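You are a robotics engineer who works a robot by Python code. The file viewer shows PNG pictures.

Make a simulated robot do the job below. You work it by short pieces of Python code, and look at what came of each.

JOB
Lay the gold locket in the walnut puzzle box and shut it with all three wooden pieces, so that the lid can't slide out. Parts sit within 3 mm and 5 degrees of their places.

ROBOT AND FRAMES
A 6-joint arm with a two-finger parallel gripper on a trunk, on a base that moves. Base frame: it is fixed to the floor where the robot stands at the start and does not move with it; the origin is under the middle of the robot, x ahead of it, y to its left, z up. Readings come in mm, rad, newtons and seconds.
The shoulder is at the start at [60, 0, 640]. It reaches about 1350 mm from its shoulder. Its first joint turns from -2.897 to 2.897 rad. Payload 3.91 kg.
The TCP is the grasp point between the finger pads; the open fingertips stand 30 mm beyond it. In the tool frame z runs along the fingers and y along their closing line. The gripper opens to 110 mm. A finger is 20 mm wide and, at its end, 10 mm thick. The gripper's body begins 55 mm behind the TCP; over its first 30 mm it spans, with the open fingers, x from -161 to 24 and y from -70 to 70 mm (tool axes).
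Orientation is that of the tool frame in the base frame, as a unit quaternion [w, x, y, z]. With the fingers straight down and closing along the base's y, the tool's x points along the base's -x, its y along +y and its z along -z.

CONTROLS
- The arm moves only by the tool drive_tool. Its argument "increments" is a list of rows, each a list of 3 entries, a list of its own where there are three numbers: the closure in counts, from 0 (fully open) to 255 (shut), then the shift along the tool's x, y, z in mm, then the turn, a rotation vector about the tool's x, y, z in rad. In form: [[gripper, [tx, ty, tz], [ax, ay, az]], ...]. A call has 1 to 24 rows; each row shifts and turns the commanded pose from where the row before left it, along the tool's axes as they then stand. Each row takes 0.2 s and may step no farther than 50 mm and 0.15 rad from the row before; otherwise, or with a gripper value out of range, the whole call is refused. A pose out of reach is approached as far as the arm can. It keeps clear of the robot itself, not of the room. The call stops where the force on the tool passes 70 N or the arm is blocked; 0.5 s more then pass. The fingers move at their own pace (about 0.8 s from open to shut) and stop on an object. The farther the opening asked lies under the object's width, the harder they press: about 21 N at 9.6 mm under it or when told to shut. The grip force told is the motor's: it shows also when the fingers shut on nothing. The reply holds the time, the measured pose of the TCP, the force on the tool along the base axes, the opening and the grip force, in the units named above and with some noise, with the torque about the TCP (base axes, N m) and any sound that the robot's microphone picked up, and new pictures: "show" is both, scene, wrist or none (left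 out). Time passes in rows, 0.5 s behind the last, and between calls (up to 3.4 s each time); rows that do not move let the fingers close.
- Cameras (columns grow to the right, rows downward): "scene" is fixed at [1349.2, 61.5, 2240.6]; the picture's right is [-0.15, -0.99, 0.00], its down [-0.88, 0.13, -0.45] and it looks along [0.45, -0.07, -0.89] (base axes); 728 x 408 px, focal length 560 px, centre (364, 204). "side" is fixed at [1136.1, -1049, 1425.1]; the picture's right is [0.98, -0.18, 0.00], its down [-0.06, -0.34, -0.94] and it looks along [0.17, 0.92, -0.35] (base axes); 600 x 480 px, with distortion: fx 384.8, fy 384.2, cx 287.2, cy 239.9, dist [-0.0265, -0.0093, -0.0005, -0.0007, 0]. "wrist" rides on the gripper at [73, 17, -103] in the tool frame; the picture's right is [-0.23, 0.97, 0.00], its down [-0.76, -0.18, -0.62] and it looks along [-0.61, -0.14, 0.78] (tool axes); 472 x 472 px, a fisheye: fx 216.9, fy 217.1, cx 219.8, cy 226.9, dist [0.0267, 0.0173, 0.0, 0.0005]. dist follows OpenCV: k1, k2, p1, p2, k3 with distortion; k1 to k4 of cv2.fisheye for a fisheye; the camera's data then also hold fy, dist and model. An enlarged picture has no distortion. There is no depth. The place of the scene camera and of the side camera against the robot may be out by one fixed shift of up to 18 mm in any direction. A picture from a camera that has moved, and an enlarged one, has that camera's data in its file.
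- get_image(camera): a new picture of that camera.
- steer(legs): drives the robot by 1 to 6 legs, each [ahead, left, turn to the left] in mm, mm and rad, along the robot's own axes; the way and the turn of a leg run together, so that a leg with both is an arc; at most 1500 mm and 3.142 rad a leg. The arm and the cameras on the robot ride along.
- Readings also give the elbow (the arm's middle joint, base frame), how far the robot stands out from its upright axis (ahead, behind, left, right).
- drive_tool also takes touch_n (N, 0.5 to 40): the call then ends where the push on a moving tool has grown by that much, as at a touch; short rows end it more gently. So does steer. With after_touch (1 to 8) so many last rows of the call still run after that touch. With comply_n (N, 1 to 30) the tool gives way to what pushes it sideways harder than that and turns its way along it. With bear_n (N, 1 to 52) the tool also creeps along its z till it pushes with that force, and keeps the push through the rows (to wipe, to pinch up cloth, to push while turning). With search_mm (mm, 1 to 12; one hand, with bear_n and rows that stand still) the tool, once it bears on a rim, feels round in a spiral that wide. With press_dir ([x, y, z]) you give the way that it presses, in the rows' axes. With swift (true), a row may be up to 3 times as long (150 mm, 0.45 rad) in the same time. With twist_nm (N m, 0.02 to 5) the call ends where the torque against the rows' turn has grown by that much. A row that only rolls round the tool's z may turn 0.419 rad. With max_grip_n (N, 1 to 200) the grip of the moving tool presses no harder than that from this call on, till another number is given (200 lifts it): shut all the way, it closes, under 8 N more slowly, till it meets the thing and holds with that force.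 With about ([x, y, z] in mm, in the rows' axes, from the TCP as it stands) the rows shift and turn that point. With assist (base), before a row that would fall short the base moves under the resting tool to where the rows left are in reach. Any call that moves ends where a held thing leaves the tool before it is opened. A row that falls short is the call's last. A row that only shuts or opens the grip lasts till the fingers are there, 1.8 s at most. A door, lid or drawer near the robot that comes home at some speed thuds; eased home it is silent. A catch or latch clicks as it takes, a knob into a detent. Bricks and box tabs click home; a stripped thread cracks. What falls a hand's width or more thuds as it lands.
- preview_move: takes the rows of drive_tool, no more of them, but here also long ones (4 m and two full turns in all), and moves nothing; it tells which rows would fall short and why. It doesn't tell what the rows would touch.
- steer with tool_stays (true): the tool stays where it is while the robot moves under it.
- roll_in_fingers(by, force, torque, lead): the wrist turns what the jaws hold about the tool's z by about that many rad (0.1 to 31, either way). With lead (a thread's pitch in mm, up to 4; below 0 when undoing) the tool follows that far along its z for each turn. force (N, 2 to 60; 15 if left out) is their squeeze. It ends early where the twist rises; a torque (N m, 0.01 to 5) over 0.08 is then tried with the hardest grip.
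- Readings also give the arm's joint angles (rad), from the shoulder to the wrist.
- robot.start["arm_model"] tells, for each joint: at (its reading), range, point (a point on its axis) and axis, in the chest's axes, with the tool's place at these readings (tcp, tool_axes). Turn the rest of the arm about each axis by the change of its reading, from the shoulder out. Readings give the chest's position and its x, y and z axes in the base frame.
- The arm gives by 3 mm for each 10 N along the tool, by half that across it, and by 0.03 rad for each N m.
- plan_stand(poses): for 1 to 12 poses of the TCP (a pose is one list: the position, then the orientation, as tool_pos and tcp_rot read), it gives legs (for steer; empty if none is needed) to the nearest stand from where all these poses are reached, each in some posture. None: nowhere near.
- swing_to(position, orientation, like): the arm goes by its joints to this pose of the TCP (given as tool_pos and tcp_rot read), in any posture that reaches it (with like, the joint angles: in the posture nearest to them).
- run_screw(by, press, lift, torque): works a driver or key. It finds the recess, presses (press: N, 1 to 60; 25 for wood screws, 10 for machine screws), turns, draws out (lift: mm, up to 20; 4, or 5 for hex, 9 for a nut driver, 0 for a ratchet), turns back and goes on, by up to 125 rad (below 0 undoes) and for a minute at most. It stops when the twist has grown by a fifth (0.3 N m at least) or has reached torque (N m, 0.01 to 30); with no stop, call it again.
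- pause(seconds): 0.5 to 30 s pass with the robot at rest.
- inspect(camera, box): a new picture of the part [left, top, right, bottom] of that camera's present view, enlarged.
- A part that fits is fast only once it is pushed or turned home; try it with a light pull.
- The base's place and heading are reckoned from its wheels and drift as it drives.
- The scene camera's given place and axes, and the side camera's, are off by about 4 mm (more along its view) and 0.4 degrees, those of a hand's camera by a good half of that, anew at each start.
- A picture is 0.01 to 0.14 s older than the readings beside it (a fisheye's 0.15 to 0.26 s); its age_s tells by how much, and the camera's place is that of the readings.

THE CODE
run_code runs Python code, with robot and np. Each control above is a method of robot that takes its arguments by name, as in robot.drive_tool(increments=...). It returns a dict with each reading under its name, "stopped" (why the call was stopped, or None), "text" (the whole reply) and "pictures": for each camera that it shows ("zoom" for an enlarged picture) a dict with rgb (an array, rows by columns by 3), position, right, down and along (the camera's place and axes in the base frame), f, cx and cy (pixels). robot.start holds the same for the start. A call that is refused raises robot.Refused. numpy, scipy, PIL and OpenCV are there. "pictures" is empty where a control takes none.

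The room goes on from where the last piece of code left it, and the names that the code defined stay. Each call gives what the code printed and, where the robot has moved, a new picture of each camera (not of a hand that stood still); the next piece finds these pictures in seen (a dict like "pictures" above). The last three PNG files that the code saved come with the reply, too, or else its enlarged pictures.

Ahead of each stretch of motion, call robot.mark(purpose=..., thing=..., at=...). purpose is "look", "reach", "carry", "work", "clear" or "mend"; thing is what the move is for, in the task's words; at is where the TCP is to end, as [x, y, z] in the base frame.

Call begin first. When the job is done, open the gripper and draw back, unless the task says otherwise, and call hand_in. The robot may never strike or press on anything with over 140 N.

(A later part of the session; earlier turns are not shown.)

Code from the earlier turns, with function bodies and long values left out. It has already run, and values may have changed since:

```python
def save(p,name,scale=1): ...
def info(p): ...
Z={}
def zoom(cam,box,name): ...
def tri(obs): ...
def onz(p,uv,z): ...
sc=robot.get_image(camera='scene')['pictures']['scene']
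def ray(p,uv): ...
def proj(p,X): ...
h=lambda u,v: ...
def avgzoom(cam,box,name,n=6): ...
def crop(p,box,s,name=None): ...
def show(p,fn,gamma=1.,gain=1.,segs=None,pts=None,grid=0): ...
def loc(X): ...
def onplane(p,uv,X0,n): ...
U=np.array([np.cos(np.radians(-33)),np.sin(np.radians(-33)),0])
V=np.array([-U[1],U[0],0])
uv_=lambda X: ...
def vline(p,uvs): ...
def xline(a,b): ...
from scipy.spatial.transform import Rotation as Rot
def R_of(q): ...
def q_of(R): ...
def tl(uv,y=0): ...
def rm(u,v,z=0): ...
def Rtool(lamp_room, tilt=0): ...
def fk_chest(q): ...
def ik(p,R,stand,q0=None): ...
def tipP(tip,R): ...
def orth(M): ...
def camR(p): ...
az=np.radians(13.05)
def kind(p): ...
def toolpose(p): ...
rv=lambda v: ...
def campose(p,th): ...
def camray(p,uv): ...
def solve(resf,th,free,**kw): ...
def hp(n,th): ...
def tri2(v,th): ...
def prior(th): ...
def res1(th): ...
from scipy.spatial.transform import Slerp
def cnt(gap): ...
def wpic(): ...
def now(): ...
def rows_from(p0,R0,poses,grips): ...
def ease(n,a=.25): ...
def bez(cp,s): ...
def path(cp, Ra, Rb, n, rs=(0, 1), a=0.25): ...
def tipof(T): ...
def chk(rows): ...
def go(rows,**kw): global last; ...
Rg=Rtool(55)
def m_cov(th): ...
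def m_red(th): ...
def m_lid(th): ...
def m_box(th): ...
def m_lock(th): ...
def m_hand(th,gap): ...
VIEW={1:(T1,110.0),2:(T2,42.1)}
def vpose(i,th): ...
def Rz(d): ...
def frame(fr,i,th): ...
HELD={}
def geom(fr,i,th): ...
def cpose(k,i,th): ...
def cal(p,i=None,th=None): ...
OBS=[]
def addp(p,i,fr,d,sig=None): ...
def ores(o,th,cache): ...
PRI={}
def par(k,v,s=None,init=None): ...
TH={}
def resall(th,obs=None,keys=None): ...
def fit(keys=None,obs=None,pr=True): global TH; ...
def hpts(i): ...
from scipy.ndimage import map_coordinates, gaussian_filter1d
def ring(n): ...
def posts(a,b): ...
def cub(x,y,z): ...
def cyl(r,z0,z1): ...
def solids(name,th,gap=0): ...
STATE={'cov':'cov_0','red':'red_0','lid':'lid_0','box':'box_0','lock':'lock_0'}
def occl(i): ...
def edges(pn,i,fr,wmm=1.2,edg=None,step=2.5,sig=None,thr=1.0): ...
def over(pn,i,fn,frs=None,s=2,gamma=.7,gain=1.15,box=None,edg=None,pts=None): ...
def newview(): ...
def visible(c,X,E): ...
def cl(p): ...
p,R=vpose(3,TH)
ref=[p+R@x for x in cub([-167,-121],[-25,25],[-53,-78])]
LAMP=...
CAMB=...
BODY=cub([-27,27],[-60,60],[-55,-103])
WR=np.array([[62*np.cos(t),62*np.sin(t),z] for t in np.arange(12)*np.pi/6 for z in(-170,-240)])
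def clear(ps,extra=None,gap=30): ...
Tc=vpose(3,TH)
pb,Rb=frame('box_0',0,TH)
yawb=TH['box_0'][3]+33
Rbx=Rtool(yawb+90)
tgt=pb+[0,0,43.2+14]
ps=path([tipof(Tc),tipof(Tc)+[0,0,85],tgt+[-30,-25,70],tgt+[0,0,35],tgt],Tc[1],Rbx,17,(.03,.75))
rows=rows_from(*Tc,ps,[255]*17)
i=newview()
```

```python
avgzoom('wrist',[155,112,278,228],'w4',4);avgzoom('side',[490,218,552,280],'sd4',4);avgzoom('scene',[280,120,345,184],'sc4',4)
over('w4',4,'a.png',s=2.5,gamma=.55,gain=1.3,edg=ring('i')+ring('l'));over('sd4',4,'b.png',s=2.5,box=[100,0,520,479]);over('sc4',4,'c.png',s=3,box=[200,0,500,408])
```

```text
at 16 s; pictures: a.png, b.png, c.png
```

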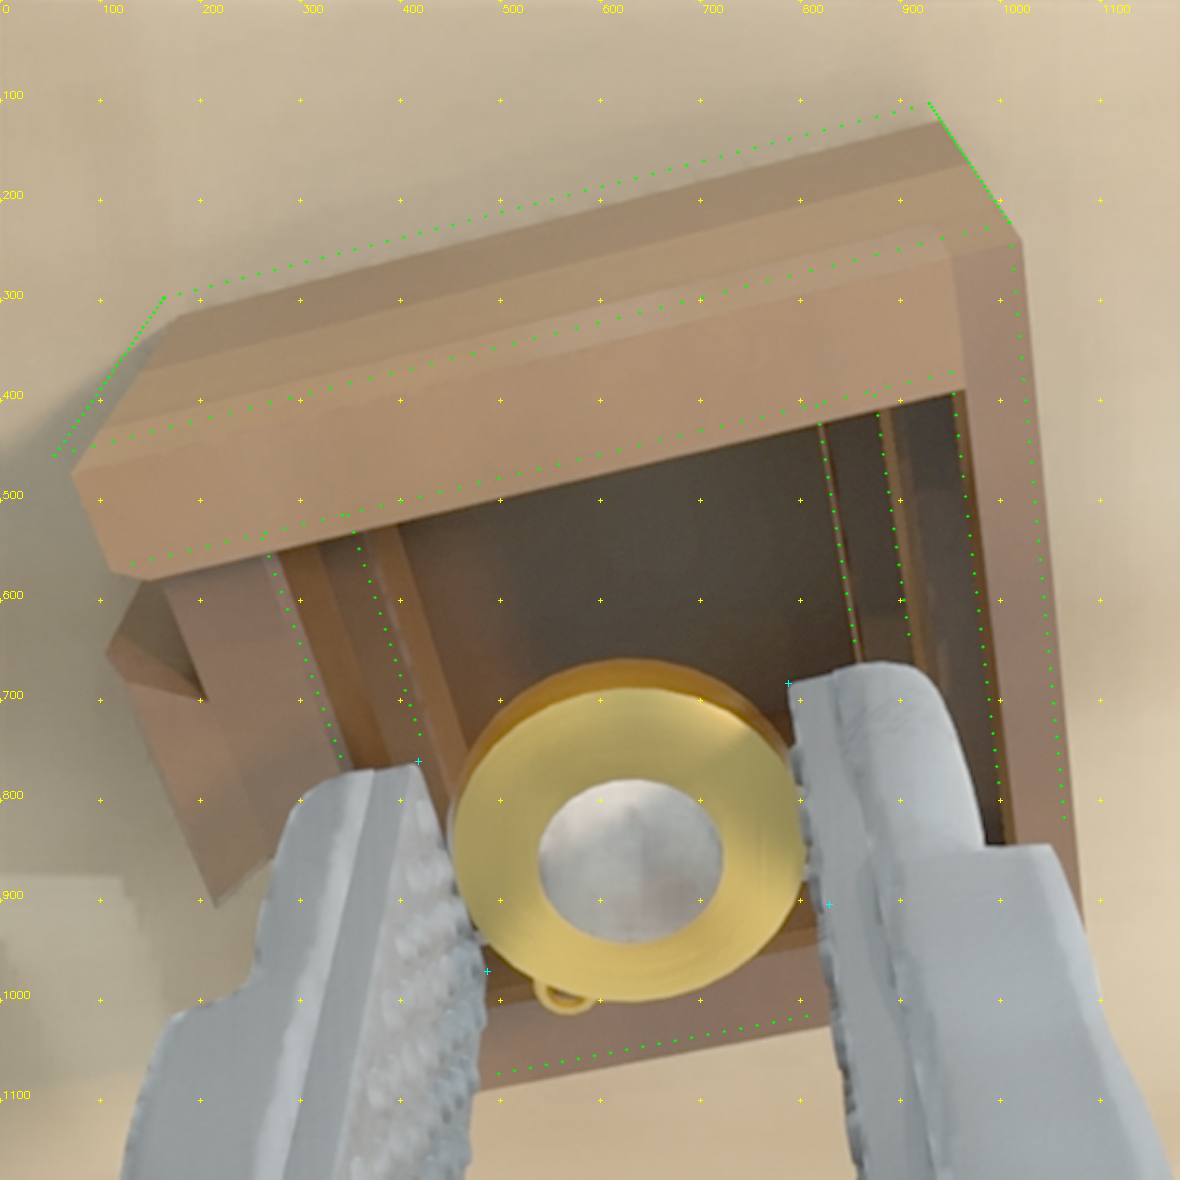

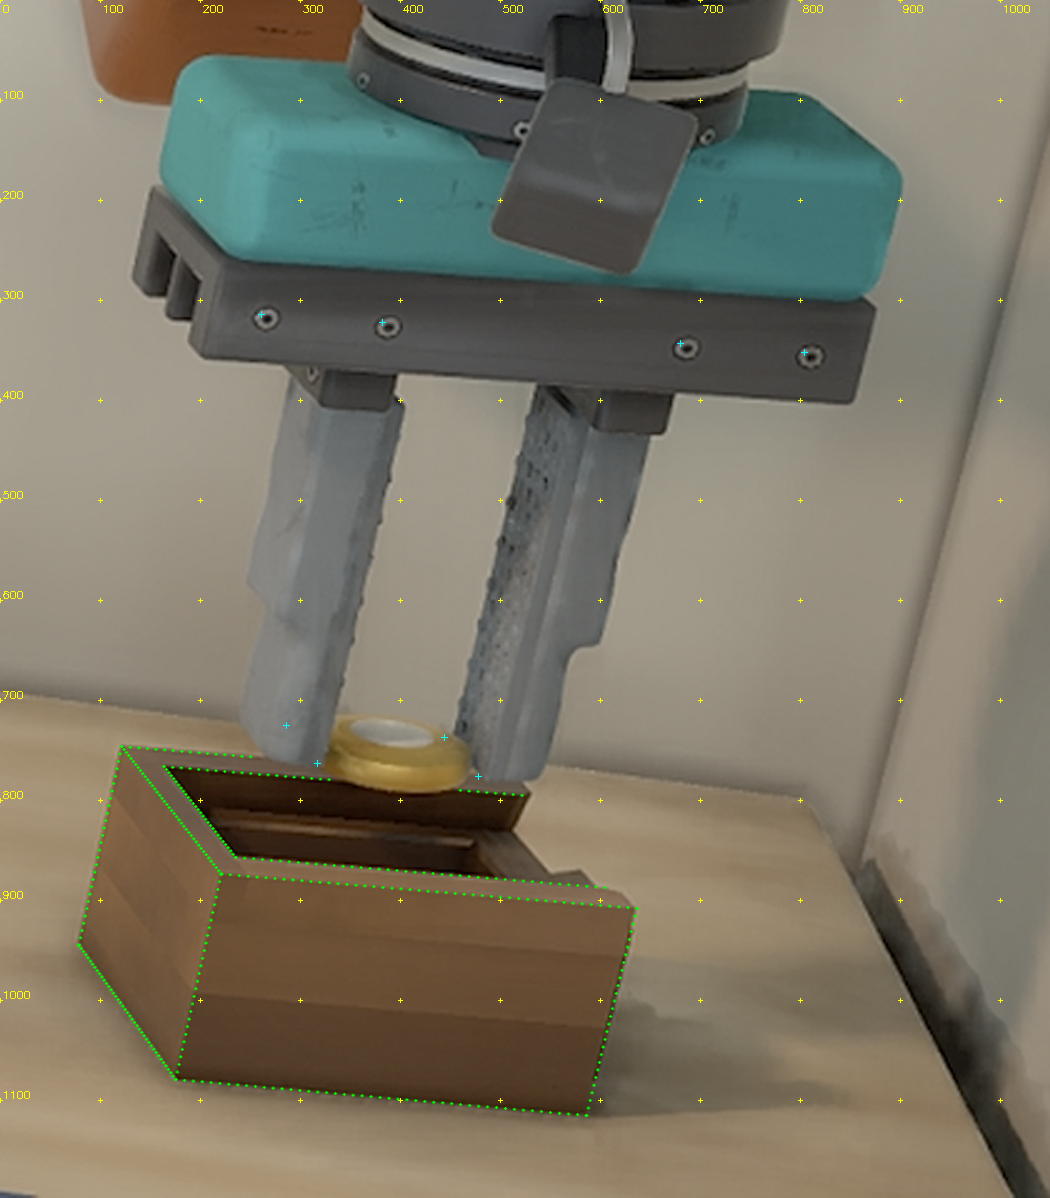

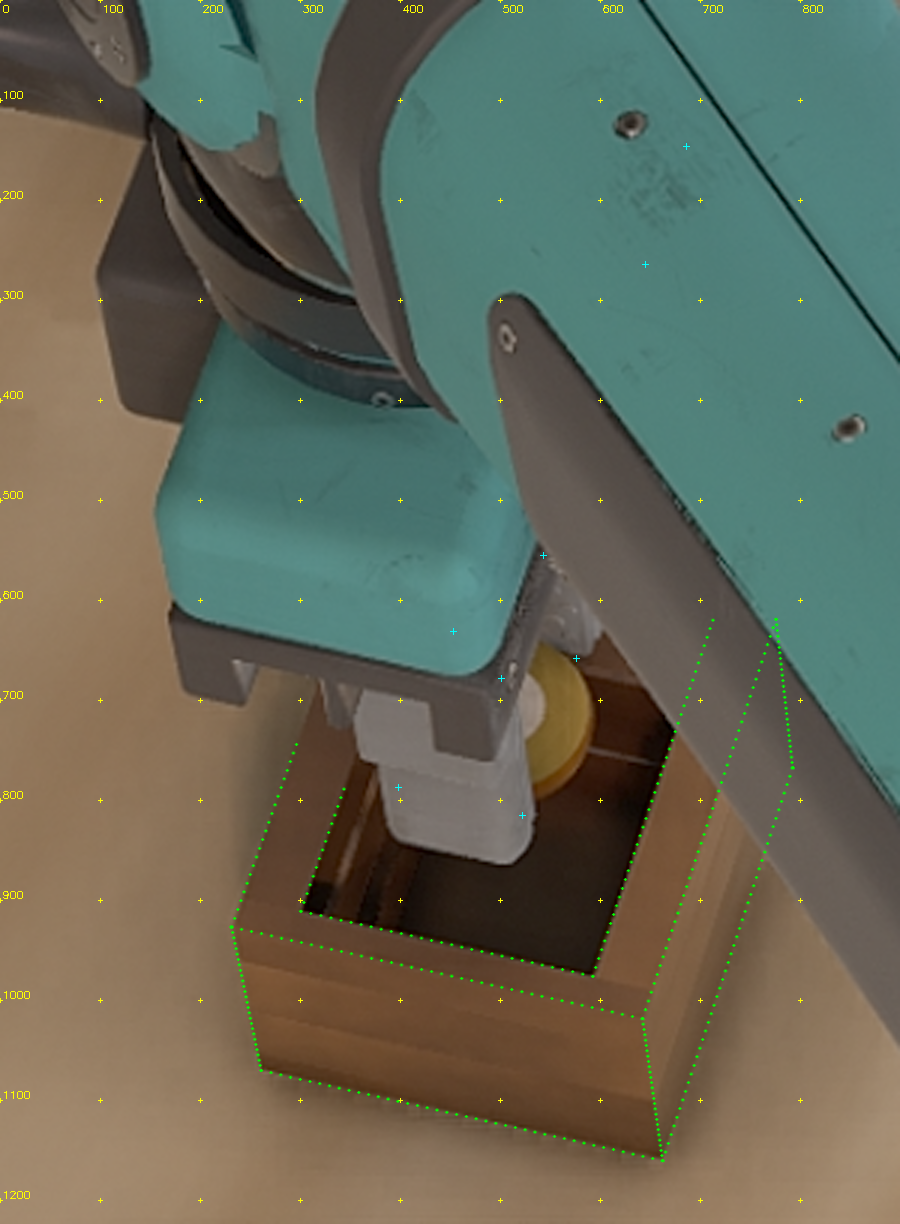

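```python
def keep(n): Z[n+'k']=Z[n+'X']; return n+'k'
addp(keep('w4'),4,'box_0',{'t+-':(71,475),'t--':(1022,238),'b--':(941,121),'b+-':(177,315),'r--':(966,389),'d1+':(215,907),'d0-':(209,702)},.2)
addp('w4k',4,'hand',{'p++':(789,682),'p+-':(416,764)})
addp(keep('sd4'),4,'hand',{'s+2':(266.5,318),'s+1':(388,326.5),'s-1':(686,348),'s-2':(810.5,356.5)},.15)
addp(keep('sc4'),4,'hand',{'s+2':(512,672)},.3)
addp('w4k',4,'lock_h',{'k':(631,861)});addp('sd4k',4,'lock_h',{'k':(392,734)})
fit(pr=False)
for w in(1,.6): edges('w4',4,'box_0',w,step=3);fit(pr=False)
fit()
def rel(i,fr='hand',ref=None):
    pb,Rb=frame(ref or STATE['box'],0,TH);p,R=frame(fr,i,TH)
    if fr=='hand':p=p+30*R[:,2]
    return Rb.T@(p-pb),Rb.T@R
print(rel(4));print(rel(4,'lock_h')[0])
pb,Rb=frame('box_0',0,TH);q=cal('w4k',4)
bl=lambda q,uv,z:Rb.T@(onplane(q,uv,pb+Rb[:,2]*z,Rb[:,2])-pb)
print('upper',[bl(q,uv,32.9) for uv in[(264,556),(277,553),(890,408)]]);print('ledge',[bl(q,uv,18) for uv in[(317,543),(365,532),(822,424),(878,411)]]);print('floor',bl(q,(396,524),3.5))
p,R=vpose(4,TH);q=cal('sd4k',4)
for uv,x in[((246,582),-9),((266,602),-9),((240,720),-8),((600,642),9),((570,654),8),((546,770),8)]: print(R.T@(onplane(q,uv,p+R[:,0]*x,R[:,0])-p))
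over('w4',4,'a.png',s=2.5,gamma=.55,gain=1.3,edg=ring('i')+ring('l'))
```

```text
w [-0.46 -0.67  6.94  0.13  0.52 -1.54] +- [0.1  0.25 0.34 1.72 0.77 0.6 ]
sc [ 0.82 -0.42  1.53 -0.68  0.02 -0.71] +- [3.71 3.29 8.62 1.61 2.13 3.14]
sd [-1.22  3.62 -1.33  0.32  4.2  -3.19] +- [3.46 3.59 5.66 1.55 3.31 1.85]
g [10.35 14.46 -9.98  0.19 -0.05  5.3 ] +- [4.17 4.82 4.4  0.97 0.97 3.75]
fs [2.18 2.79 6.46] +- [1.65 5.51 4.4 ]
tilt [-1.26 -1.33] +- [1.23 1.35]
scr [ 23.41  25.17  45.89 -64.18] +- [0.2  0.06 0.1  0.22]
pad [9.63 0.74] +- [0.06 0.07]
v1 [ 1.06 -0.56 -0.63 -0.62 -2.38 -0.88] +- [0.57 0.55 0.6  1.26 1.55 1.46]
v2 [ 0.1   0.34  0.08  0.69  1.19 -0.5 ] +- [0.52 0.52 0.52 1.2  1.48 1.41]
cov_d [25.57 20.54  2.93  9.48] +- [0.06 0.05 0.08 0.18]
red_d [27.89  7.89 43.11  9.06  9.85] +- [0.07 0.04 0.11 0.15 0.19]
lid_d [33.27 26.91 22.56  9.84  2.12  1.33] +- [0.08 0.06 0.06 0.15 0.12 0.14]
lid_h [ 5.58 13.62  8.09 -0.22] +- [0.18 0.16 0.46 0.22]
box_d [35.96 31.92 43.26 10.26] +- [0.08 0.07 0.13 0.15]
lock_d [7.23] +- [0.3]
box_i [-30.83  22.72  25.7   20.5   18.08  21.5   17.5    6.75   7.94  12.07  27.  ] +- [0.09 0.07 1.   1.   0.19 1.   1.   0.16 0.15 0.15 1.  ]
cov_0 [1983.77  -36.37  804.81   81.4 ] +- [0.51 0.51 0.58 0.11]
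red_0 [1978.69   46.46  804.65    3.82] +- [0.53 0.55 0.58 0.12]
lid_0 [1904.38  -96.11  804.72   54.28] +- [0.56 0.54 0.58 0.1 ]
box_0 [2214.91   95.61  800.56  -22.51] +- [0.68 0.65 0.61 0.1 ]
lock_0 [1973.52 -118.36  804.73   -0.  ] +- [ 0.55  0.53  0.58 50.  ]
v3 [-1.09  1.3   1.11  2.46  0.56  4.43] +- [0.53 0.52 0.53 1.23 1.57 1.43]
v4 [ 0.21 -0.63 -0.25 -1.39  0.82 -0.75] +- [0.65 0.62 0.59 1.7  1.37 1.63]
lock_h [ 0.25  0.18 32.71 -0.03 -0.04 -0.  ] +- [0.29 0.15 0.45 5.   5.   5.  ]
cost 201.73529071986508 2089
[('A', 'box_0', 0.14), ('B', 'box_0', 0.12), ('W1r', 'box_0', 0.72), ('sc_red', 'red_0', 0.19), ('sd_red', 'red_0', 0.19), ('W1', 'red_0', 0.43), ('W2r', 'red_0', 0.05), ('G2', 'cov_0', 0.13), ('F2', 'cov_0', 0.17), ('W1', 'cov_0', 0.32), ('W2c', 'cov_0', 0.08), ('C', 'lock_0', 0.15), ('F2', 'lock_0', 0.07), ('W1', 'lock_0', 0.23), ('W2k', 'lock_0', 0.04), ('sc_lid', 'lid_0', 0.28), ('sd_lid', 'lid_0', 0.53), ('W2l', 'lid_0', 0.08), ('F1', 'hand', 0.04), ('F1', 'hand', 0.14), ('G1', 'hand', 0.05), ('W1r', 'hand', 0.02), ('W1l', 'hand', 0.01), ('W1r', 'hand', 0.04), ('W1l', 'hand', 0.05), ('W2k', 'hand', 0.08), ('W2r', 'hand', 0.02), ('F2', 'hand', 0.06), ('F2', 'hand', 0.32), ('G2', 'hand', 0.13), ('F3', 'hand', 0.03), ('W3k', 'hand', 0.09), ('sc_box', 'box_0', 0.07), ('sd_box', 'box_0', 0.16), ('sc_red', 'red_0', 0.2), ('sc_red', 'cov_0', 0.14), ('sd_red', 'red_0', 0.1), ('sc_lid', 'lid_0', 0.25), ('sd_lid', 'lid_0', 0.15), ('sd_lid', 'cov_0', 0.17), ('w3lX', 'lid_0', 0.22), ('sd_lid', 'lid_0', 0.31), ('w1', 'lid_0', 0.12), ('w1', 'cov_0', 0.25), ('w1', 'red_0', 0.24), ('w2l', 'lid_0', 0.07), ('w2c', 'cov_0', 0.05), ('w2r', 'red_0', 0.06), ('w3l', 'lid_0', 0.28), ('w3c', 'cov_0', 0.14), ('w3c', 'red_0', 0.1), ('w4k', 'box_0', 0.11), ('w4k', 'hand', 0.09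), ('sd4k', 'hand', 0.04), ('sc4k', 'hand', 0.37), ('w4k', 'lock_h', 0.01), ('sd4k', 'lock_h', 0.01), ('w4', 'box_0', 0.05)]
(array([-0.179, -0.111, 57.975]), array([[-0.003, -1.   , -0.001],
       [-1.   ,  0.003,  0.003],
       [-0.003,  0.001, -1.   ]]))
[-0.36  -0.352 55.269]
upper [array([ 26.75 , -19.046,  32.9  ]), array([ 25.602, -19.042,  32.9  ]), array([-25.999, -19.134,  32.9  ])]
ledge [array([ 25.786, -14.115,  18.   ]), array([ 21.188, -14.091,  18.   ]), array([-20.975, -14.157,  18.   ]), array([-25.934, -14.145,  18.   ])]
floor [21.174 -9.316  3.5  ]
[-9.    28.098  0.033]
[-9.    23.84   3.819]
[-8.    24.127 28.226]
[  9.    -28.289   0.158]
[  8.    -24.096   3.412]
[  8.    -24.749  27.348]
at 16 s; pictures: a.png
```

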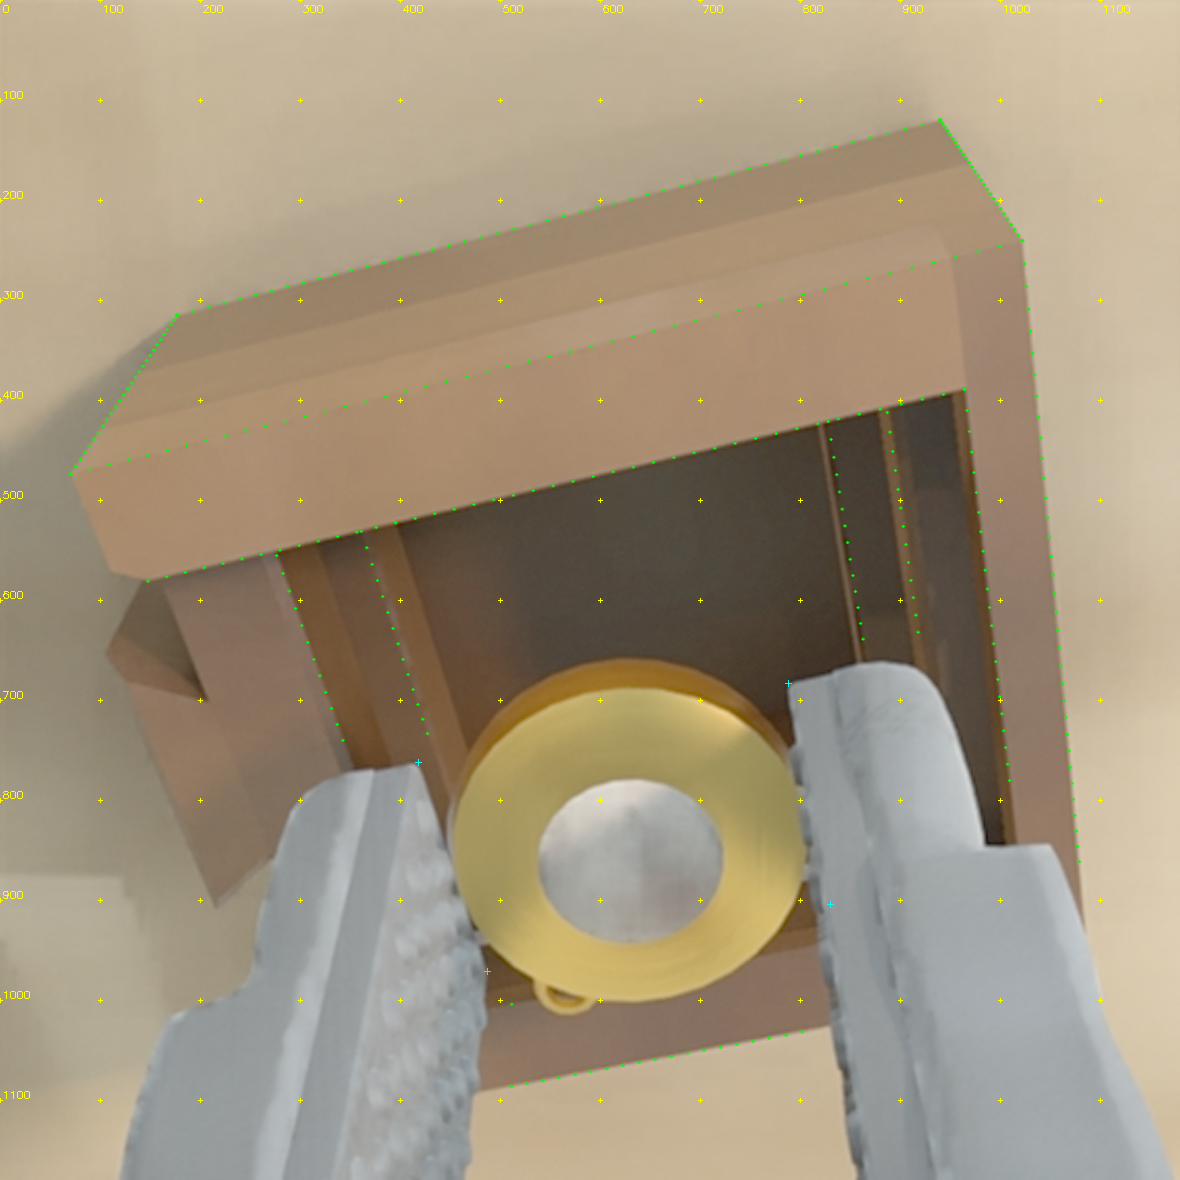

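```python
def boxpose(tip,Rl=None,R=None):
    pb,Rb=frame(STATE['box'],0,TH);R=Rb@Rl if R is None else R;return pb+Rb@np.array(tip,float)-30*R[:,2],R
Tc=vpose(4,TH);Tg=boxpose([0,0,19.2],R=Tc[1])
ps=path([tipof(Tc),tipof(Tg)],Tc[1],Tg[1],9,a=.15);rows=rows_from(*Tc,ps,[255]*9);chk(rows)
robot.mark(purpose='carry',thing='gold locket',at=[float(x) for x in Tg[0]])
T=go(rows,touch_n=3);i=newview()
avgzoom('wrist',[135,110,300,262],'w5',3)
for w in(2,1,.6): ob=edges('w5',i,'box_0',w,step=3);fit(['v%d'%i],ob,pr=False)
print(rel(i));over('w5',i,'a.png',s=2,gamma=.55,gain=1.3,edg=ring('i')+ring('l'))
```

```text
9 rows, max step 5.0 0.0
t: 18.4
tool_pos: [2214.8, 94.4, 850.4]
tcp_rot: [0.002, -0.555, 0.832, 0.0]
contact_force: [-0.4, -0.4, 0.0]
torque: [0.01, -0.04, 0.04]
finger_gap: 26.8
gripper_force: 7.4
joint angles: [-0.298, 0.517, 0.0, 1.271, 0.002, 1.346, -0.799]
elbow: [1704.2, -108.6, 1133.5]
joints allow a turn about the tool's z of: [3.665, -2.094]
robot x, y, heading: [1330.4, -237.0, 0.077]
stands out: [1008.0, 304.0, 420.0, 305.0]
chest position: [1397.4, -230.5, 639.7]
chest axes: [[0.9968, 0.0792, -0.0053], [-0.0792, 0.9969, -0.0013], [0.0051, 0.0017, 1.0]]
tip [2215.046   94.871  819.421]
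(array([ 0.237, -1.442, 21.494]), array([[-0.002, -1.   , -0.   ],
       [-1.   ,  0.002,  0.003],
       [-0.003,  0.   , -1.   ]]))
at 18 s; pictures: scene, wrist, side, a.png
```

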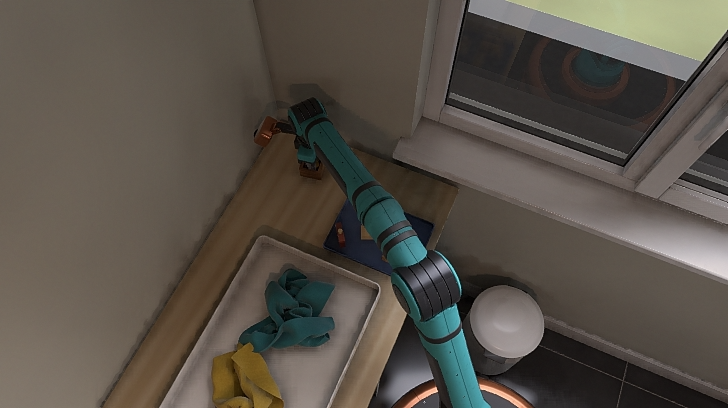

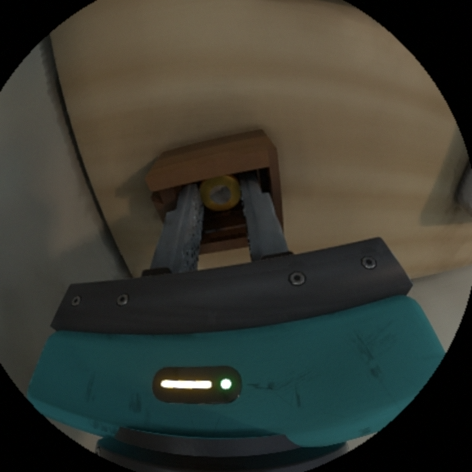

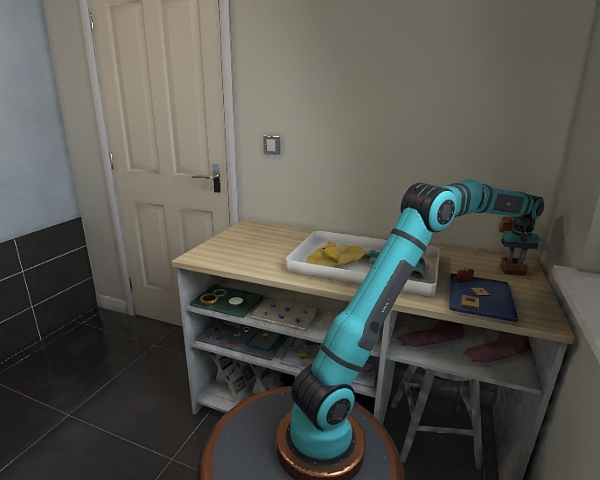

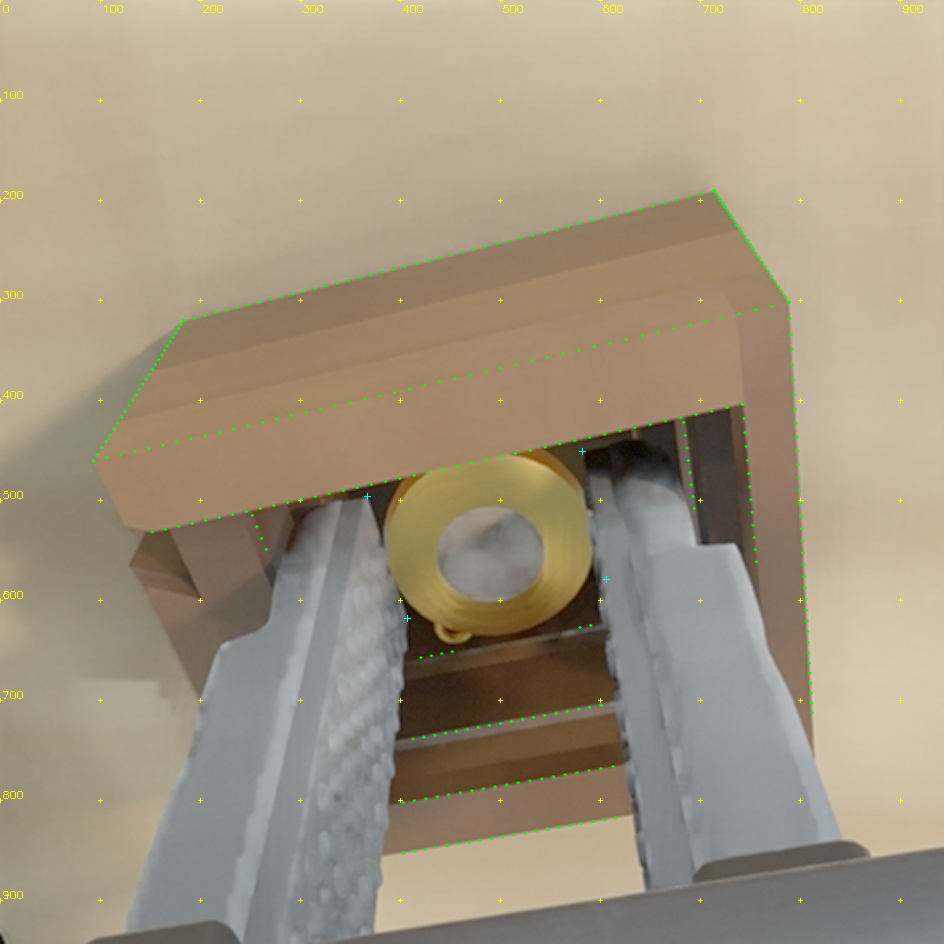

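```python
def screws(pn,i,names=('s+2','s+1','s-1','s-2'),wmm=3,sig=.15,pr=False):
    p=cal(pn,i);o,R=vpose(i,TH);g=m_hand(TH,VIEW[i][1]);im=np.asarray(p['rgb'],float).mean(2);d={}
    ang=np.arange(16)*np.pi/8
    for n in names:
        c=np.array(g[n]);rg=lambda r_:proj(p,(c+np.c_[0*ang,np.cos(ang),np.sin(ang)]*r_)@R.T+o);q=proj(p,o+R@c)[0]
        ppm=p['f']/((o-p['position'])@p['along']);w=wmm*ppm;gx=np.arange(-w,w,.1);D=np.stack(np.meshgrid(gx,gx),-1).reshape(-1,2)
        f=lambda r_:map_coordinates(im,[(D[:,None,:]+rg(r_))[...,1],(D[:,None,:]+rg(r_))[...,0]],order=1).mean(1)
        s=2*f(1.25)-f(.3)-f(2.1);wg=np.maximum(s-.8*s.max(),0);d[n]=tuple(q+wg@D/wg.sum())
        if pr: print(n,(np.array(d[n])-q)/ppm,s.max())
    OBS[:]=[x for x in OBS if not(x['pic']==pn and x['fr']=='hand')];addp(pn,i,'hand',d,sig);return [OBS[-1]]
avgzoom('side',[490,218,552,280],'sd5',4);ob2=screws('sd5',5,pr=True)
over('sd5',5,'b.png',s=2.5,box=[100,0,520,479])
for nm,bx in [('t1',[140,125,290,258]),('t2',[100,80,340,300]),('t3',[180,125,290,240])]:
    avgzoom('wrist',bx,nm,2)
    for w in(2,1,.6): ob=edges(nm,5,'box_0',w,step=3);fit(['v5'],ob,pr=False)
    print(nm,Z[nm]['f'],rel(5)[0],np.std(ores(ob[0],TH,{})));OBS.pop()
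Z['t4']=wpic()
for w in(2,1,.6): ob=edges('t4',5,'box_0',w,step=3);fit(['v5'],ob,pr=False)
print('fisheye',rel(5)[0],np.std(ores(ob[0],TH,{})));OBS.pop()
fit(['v5'],ob2,pr=False);print('side only',rel(5)[0])
fit(pr=False);print(rel(5)[0],rel(4)[0],TH['w'],TH['fs'],TH['v4'],TH['v5'])
```

```text
s+2 [0.1   1.749] 93.72883420667607
s+1 [0.156 1.883] 87.66810883552273
s-1 [0.096 1.929] 77.8428091395906
s-2 [0.034 1.913] 67.85869047005787
t1 611.2 [ 0.254 -1.46  21.494] 0.0342823679799636
t2 327.8 [ 0.192 -1.44  21.656] 0.09232060232066532
t3 809.0 [ 0.169 -1.309 20.954] 0.03125665912368827
fisheye [-0.022 -1.303 21.983] 0.18717117108797113
side only [ 0.819 -0.916 19.464]
[ 0.22  -1.346 21.25 ] [-0.177 -0.094 57.97 ] [-0.43  -0.666  7.012  0.085  0.352 -1.528] [1.017 2.737 6.556] [ 0.359 -0.463 -0.815 -1.617  0.817 -0.621] [-0.163 -0.322  1.5    1.099  1.277  0.442]
at 18 s; pictures: b.png
```

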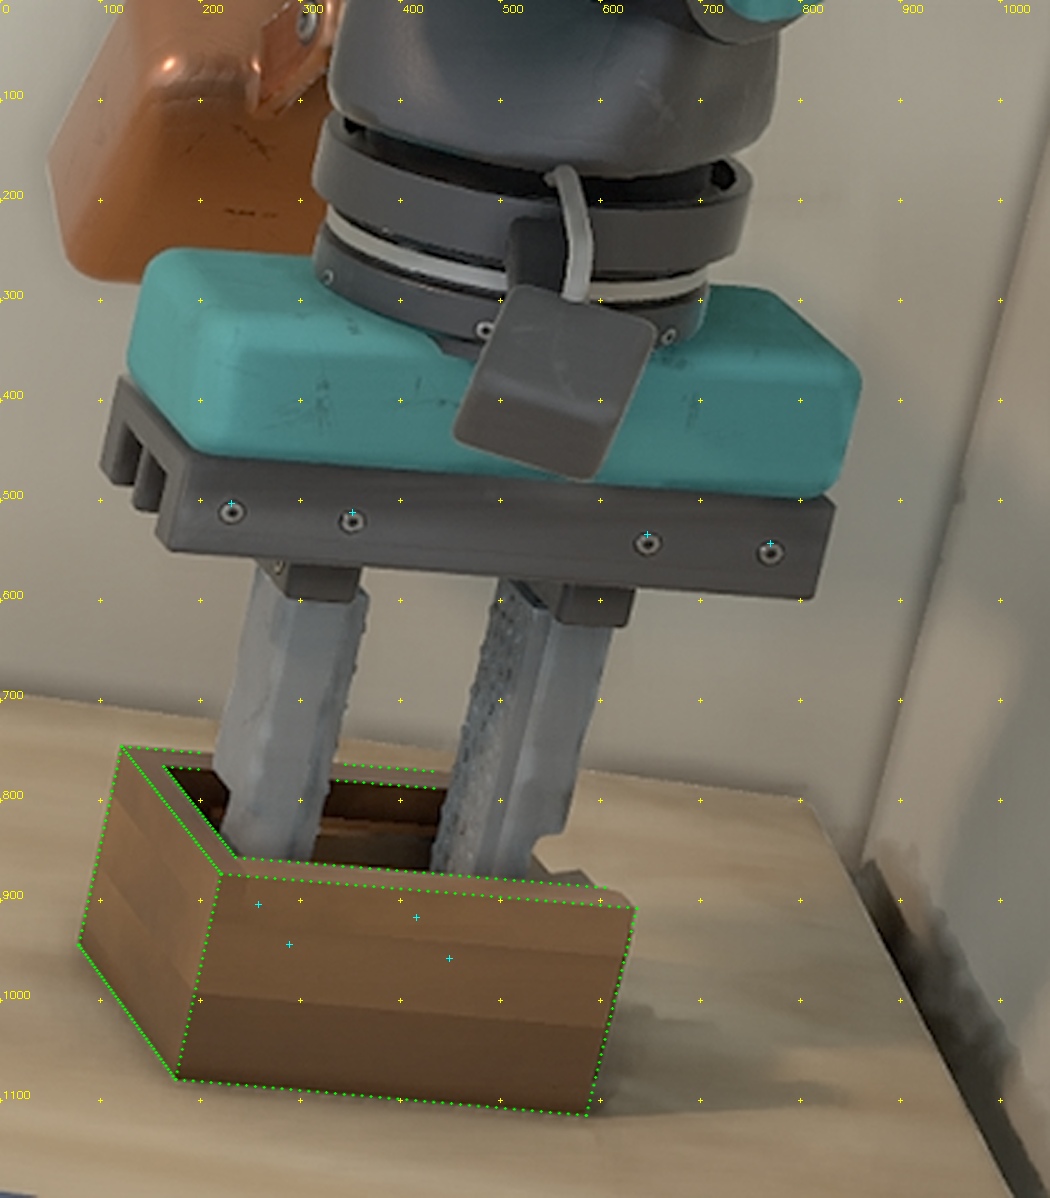

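```python
OBS[:]=[o for o in OBS if not(o['i']==5 and o['k']=='w')]
fit(pr=False);print(rel(5)[0])
STILL=lambda g,n=1:[[int(g),[0,0,0],[0,0,0]] for _ in range(n)]
robot.mark(purpose='clear',thing='gold locket',at=[float(x) for x in Tg[0]])
T=go(STILL(186));i=newview()
avgzoom('wrist',[140,125,290,258],'w6',4)
for w in(2,1,.6): ob=edges('w6',i,'box_0',w,step=3);fit(['v%d'%i],ob,pr=False)
print(rel(i));over('w6',i,'a.png',s=2,gamma=.5,gain=1.4,edg=ring('i')+ring('l'))
avgzoom('side',[490,218,552,280],'sd6',4);ob2=screws('sd6',i,pr=True);ob=edges('sd6',i,'box_0',1.5);print(np.std(ores(ob[0],TH,{})))
```

```text
[ 0.832 -0.891 19.452]
t: 19.1
tool_pos: [2213.4, 94.9, 849.0]
tcp_rot: [0.002, -0.555, 0.832, 0.0]
contact_force: [-0.8, 0.4, -0.3]
mean force: [-0.04, -0.14, 0.23]
torque: [-0.02, -0.04, 0.04]
finger_gap: 29.6
gripper_force: 0.1
joint angles: [-0.298, 0.517, 0.0, 1.272, 0.002, 1.346, -0.799]
elbow: [1703.5, -107.4, 1131.9]
joints allow a turn about the tool's z of: [3.665, -2.094]
robot x, y, heading: [1330.4, -237.0, 0.077]
stands out: [1008.0, 304.0, 420.0, 305.0]
chest position: [1397.4, -230.5, 639.7]
chest axes: [[0.9968, 0.0792, -0.0052], [-0.0792, 0.9969, -0.0013], [0.0051, 0.0017, 1.0]]
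tip [2214.514   94.829  818.357]
(array([-0.432, -1.349, 18.995]), array([[-0.002, -1.   , -0.001],
       [-1.   ,  0.002,  0.002],
       [-0.002,  0.001, -1.   ]]))
s+2 [1.04  0.436] 94.70711157753699
s+1 [0.966 0.427] 91.12935974994193
s-1 [0.941 0.49 ] 85.87960610797995
s-2 [0.87  0.551] 94.12410335323048
0.6425157366039299
at 19 s; pictures: scene, wrist, side, a.png
```

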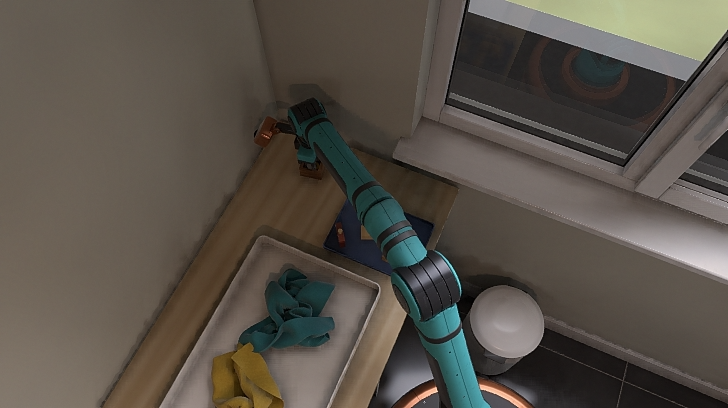

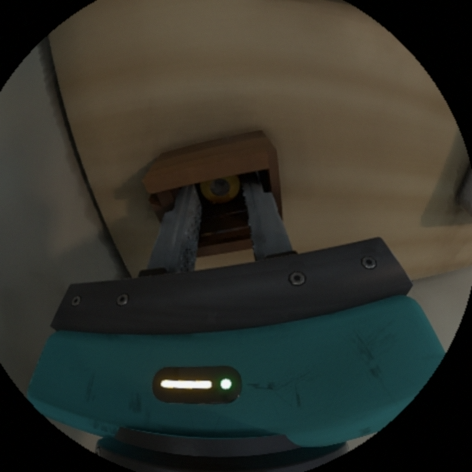

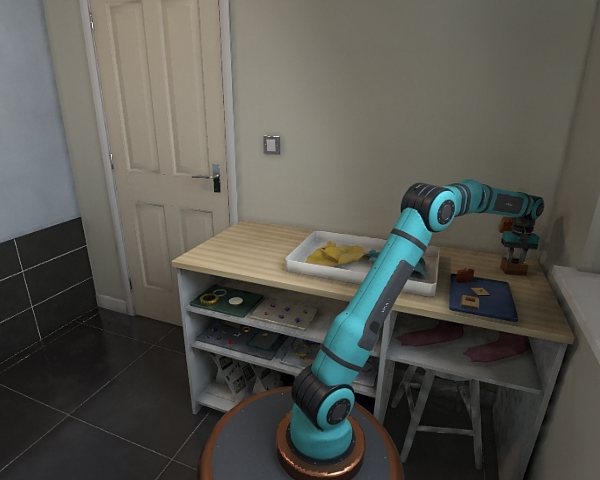

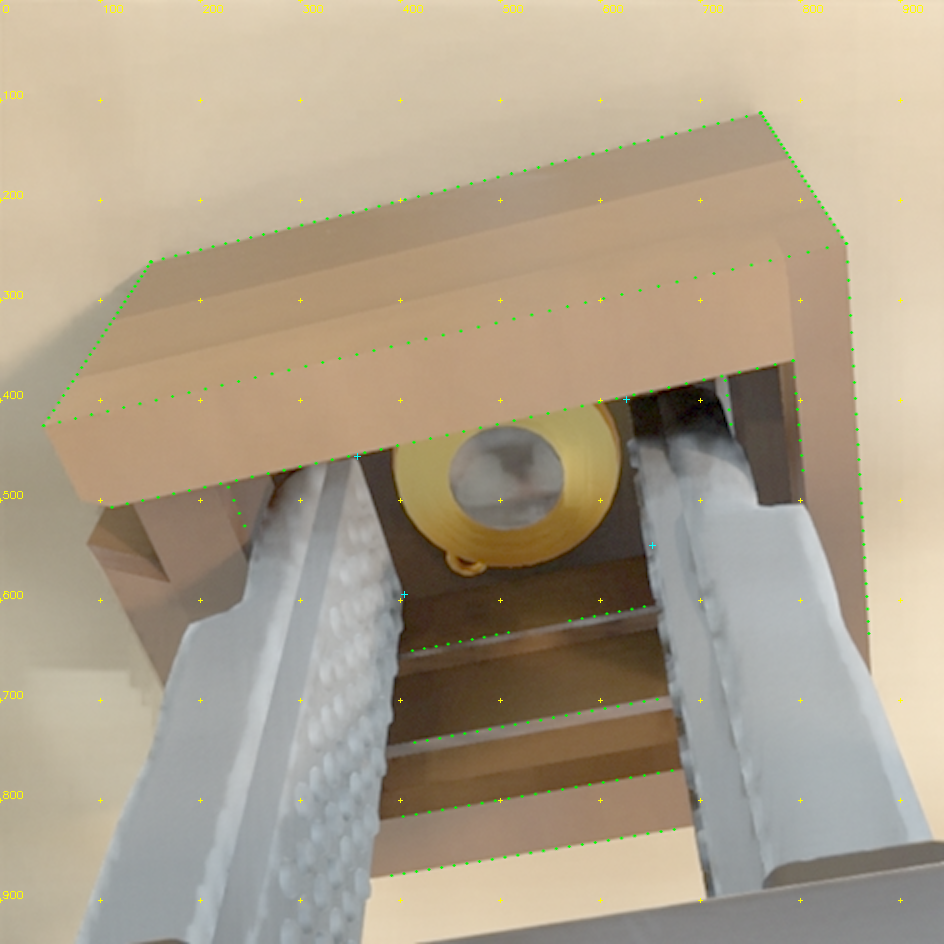

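```python
# wrist pictures of views 2 and 4 were taken while the arm was still settling: give them poses of their own
for a,b in((2,-2),(4,-4)):
    VIEW[b]=VIEW[a];par('v%d'%b,[0]*6,[1.2,1.2,2,3,3,3],TH['v%d'%a])
    for o in OBS:
        if o['i']==a and o['k']=='w':o['i']=b
par('box_1',TH['box_0'],[3,3,3,2]);STATE['box']='box_1'
for o in OBS:
    if o['i']==6 and o['fr']=='box_0':o['fr']='box_1'
STATE.pop('lock')
def resall(th,obs=None,keys=None):
    cache={};out=[(th[k]-PRI[k][0])/PRI[k][1] for k in (keys or PRI) if k in PRI]
    for grp in (('cov_0','red_0','lid_0','lock_0'),[k for k in th if k.startswith('box_') and k[4].isdigit()]):
        z=np.array([th[k][2] for k in grp]);out.append((z-z.mean())/.05)
    for o in (OBS if obs is None else obs):
        r_=ores(o,th,cache)/o['sig'];out.append(np.sign(r_)*np.sqrt(4*np.log1p(r_*r_/4)))
    return np.concatenate(out)
fit(pr=False);edges('sd6',6,'box_1',.8);fit(pr=False)
for k in('w','fs','tilt','box_0','box_1','cov_0','box_d','v-2','v2','v-4','v4'):print(k,TH[k])
print(rel(4,ref='box_0')[0],rel(5,ref='box_0')[0],rel(6,ref='box_0')[0],rel(6)[0])
Tc=vpose(6,TH);pc,Rc=frame('cov_0',0,TH);Rg=Rtool(TH['cov_0'][3]+33-90);tgt=pc+[0,0,2.93+2.5];t0_=tipof(Tc)
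up=[(Tc[0]+[0,0,d],Tc[1]) for d in(3,12,28)]
t1_=t0_+[0,0,28];t2_=tgt+[0,0,22]
ps=up+path([t1_,t1_+[0,0,70],t2_+[20,10,110],t2_],Tc[1],Rg,14,(.1,.92),a=.06)+[(tgt+[0,0,30+d],Rg) for d in(10,3,0)]
clear(ps);rows=rows_from(*Tc,ps,[cnt(25)]*len(ps));chk(rows);print(np.array([np.linalg.norm(r[1]) for r in rows]).round())
```

```text
w [-0.403 -0.7    7.214 -0.164  0.087 -1.358]
fs [-0.416 -0.033  5.822]
tilt [-1.079 -1.222]
box_0 [2214.546   95.861  800.339  -22.453]
box_1 [2215.485   95.443  800.339  -22.527]
cov_0 [1983.535  -36.378  804.606   81.452]
box_d [35.989 31.927 43.284 10.274]
v-2 [-0.2    0.261  0.018 -0.071  0.03   0.198]
v2 [ 0.12   0.502 -0.202  0.931  1.221 -1.232]
v-4 [-0.165 -0.372 -0.431 -1.123  0.821  0.38 ]
v4 [-0.168 -0.271 -0.375  0.134  0.602  0.036]
[-0.243  0.026 58.073] [ 0.863 -0.922 19.544] [ 0.559 -1.314 18.85 ] [-0.466 -1.288 18.85 ]
lamp window wall 77 back wall 22 sill 29 counter 102 red 119 whitetray 223 box 100
cam window wall 112 back wall 247 sill 129 counter 133 red 88 whitetray 92 box 112
body window wall 60 back wall 148 sill 108 counter 95 red 38 whitetray 97 box 64
wrist window wall 63 back wall 124 sill 148 counter 210 red 153 whitetray 172 box 178
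fing window wall 98 back wall 170 sill 128 counter 10 red 14 whitetray 119 box 0
20 rows, max step 28.9 0.122
[ 3.  9. 16.  9. 16. 19. 22. 25. 27. 29. 29. 28. 27. 26. 24. 24. 15. 12.  7.  3.]
at 19 s; pictures: none, as the robot has not moved
```

```python
def flow(Ta,Tb,out,inn,mid,vmax=42,acc=9,dec=6,rs=(.05,.95),wmax=.14):
    # out/inn: straight lead-out and lead-in vectors (inn points from the goal back along the approach); mid: inner Bezier points
    a=tipof(Ta);b=tipof(Tb);out=np.array(out,float);inn=np.array(inn,float)
    s=np.linspace(0,1,400);B=bez([a+out]+list(mid)+[b+inn],s);lb=np.r_[0,np.cumsum(np.linalg.norm(np.diff(B,axis=0),axis=1))];f=np.clip((lb/lb[-1]-rs[0])/(rs[1]-rs[0]),0,1)
    f=np.interp(f,np.linspace(0,1,101),np.r_[0,ease(100,.2)])
    X=np.r_[np.linspace(a,a+out,60)[:-1],B,np.linspace(b+inn,b,60)[1:]];F=np.r_[np.zeros(59),f,np.ones(59)]
    ang=Rot.from_matrix(Ta[1].T@Tb[1]).magnitude();ds=np.linalg.norm(np.diff(X,axis=0),axis=1)+1e-9;l=np.cumsum(ds)-ds/2;Lt=ds.sum()
    v=np.minimum(vmax,np.minimum(np.sqrt(2*acc*l),np.sqrt(2*dec*(Lt-l))));t=np.r_[0,np.cumsum(np.maximum(ds/v,np.diff(F)*ang/wmax))]
    n=int(np.ceil(t[-1]));tt=np.linspace(0,t[-1],n+1)[1:]
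    tp=np.c_[[np.interp(tt,t,X[:,k]) for k in range(3)]].T;Rs=Slerp([0,1],Rot.from_matrix([Ta[1],Tb[1]]))(np.clip(np.interp(tt,t,F),0,1)).as_matrix()
    return [(x-R[:,2]*30,R) for x,R in zip(tp,Rs)]
def chk(rows): print(len(rows),'rows',np.array([np.linalg.norm(r[1]) for r in rows]).round(),max(np.linalg.norm(r[2]) for r in rows).round(3))
Tg=(tipP(tgt,Rg),Rg)
ps=flow(Tc,Tg,[0,0,28],[0,0,20],[t0_+[0,0,95],tgt+[10,5,115]],rs=(.12,.95))
clear(ps,gap=25);rows=rows_from(*Tc,ps,[cnt(25)]*len(ps));chk(rows)
robot.mark(purpose='reach',thing='inner cover (wooden piece)',at=[float(x) for x in Tg[0]])
T=go(rows+STILL(cnt(25))+STILL(255),max_grip_n=10);i=newview()
def look(i,name,box,frs,keys,ws=(2.5,1.2,.6),n=3,cam='wrist'):
    avgzoom(cam,box,name,n)
    for w in ws:
        for fr in frs: edges(name,i,fr,w,step=3)
        fit(keys,[o for o in OBS if o['i']==i],pr=False)
    print(name,[(o['fr'],len(o['a']),float(np.median(np.abs(ores(o,TH,{}))).round(3))) for o in OBS if o['pic']==name])
def grab(n,i):
    p,R=frame(STATE[n],0,TH);pt,Rt=vpose(i,TH);HELD[n+'_h']=Rt.T@R;x=Rt.T@(p-pt);print('in hand if unmoved',x);x[1]=0;par(n+'_h',np.r_[x,0,0,0],[1.2,.3,1.2,8,8,12]);STATE[n]=n+'_h'
grab('cov',i)
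look(i,'w7',[165,140,285,230],['cov_h'],['cov_h']);print(TH['cov_h']);over('w7',i,'a.png')
```

```text
lamp window wall 77 back wall 22 sill 29 counter 102 red 119 whitetray 223 box 102
cam window wall 112 back wall 247 sill 130 counter 133 red 88 whitetray 92 box 114
body window wall 60 back wall 148 sill 104 counter 95 red 38 whitetray 97 box 67
wrist window wall 63 back wall 124 sill 148 counter 210 red 153 whitetray 172 box 181
fing window wall 100 back wall 171 sill 130 counter 10 red 15 whitetray 120 box 0
18 rows [ 5. 14. 23. 31. 35. 23. 22. 22. 22. 22. 22. 22. 23. 27. 21. 15.  9.  4.] 0.139
t: 24.8
tool_pos: [1983.5, -36.0, 842.0]
tcp_rot: [0.001, 0.072, 0.997, 0.0]
contact_force: [-0.4, 0.2, 0.5]
mean force: [-0.09, -0.01, 0.41]
torque: [0.02, 0.0, -0.01]
finger_gap: 10.5
gripper_force: 10.2
joint angles: [-0.241, 0.087, 0.0, 1.895, -0.002, 1.154, 0.466]
elbow: [1486.0, -199.6, 1225.9]
joints allow a turn about the tool's z of: [2.443, -3.491]
robot x, y, heading: [1330.4, -237.0, 0.077]
stands out: [830.0, 305.0, 305.0, 305.0]
chest position: [1395.4, -230.5, 638.9]
chest axes: [[0.9969, 0.0792, -0.0033], [-0.0792, 0.9969, -0.0006], [0.0032, 0.0008, 1.0]]
tip [1984.731  -36.228  809.9  ]
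in hand if unmoved [ 0.518 -0.384 36.324]
w7 [('cov_h', 58, 0.027)]
[-0.35  -0.075 36.938  0.814  0.954  4.047]
at 25 s; pictures: scene, wrist, side, a.png
```

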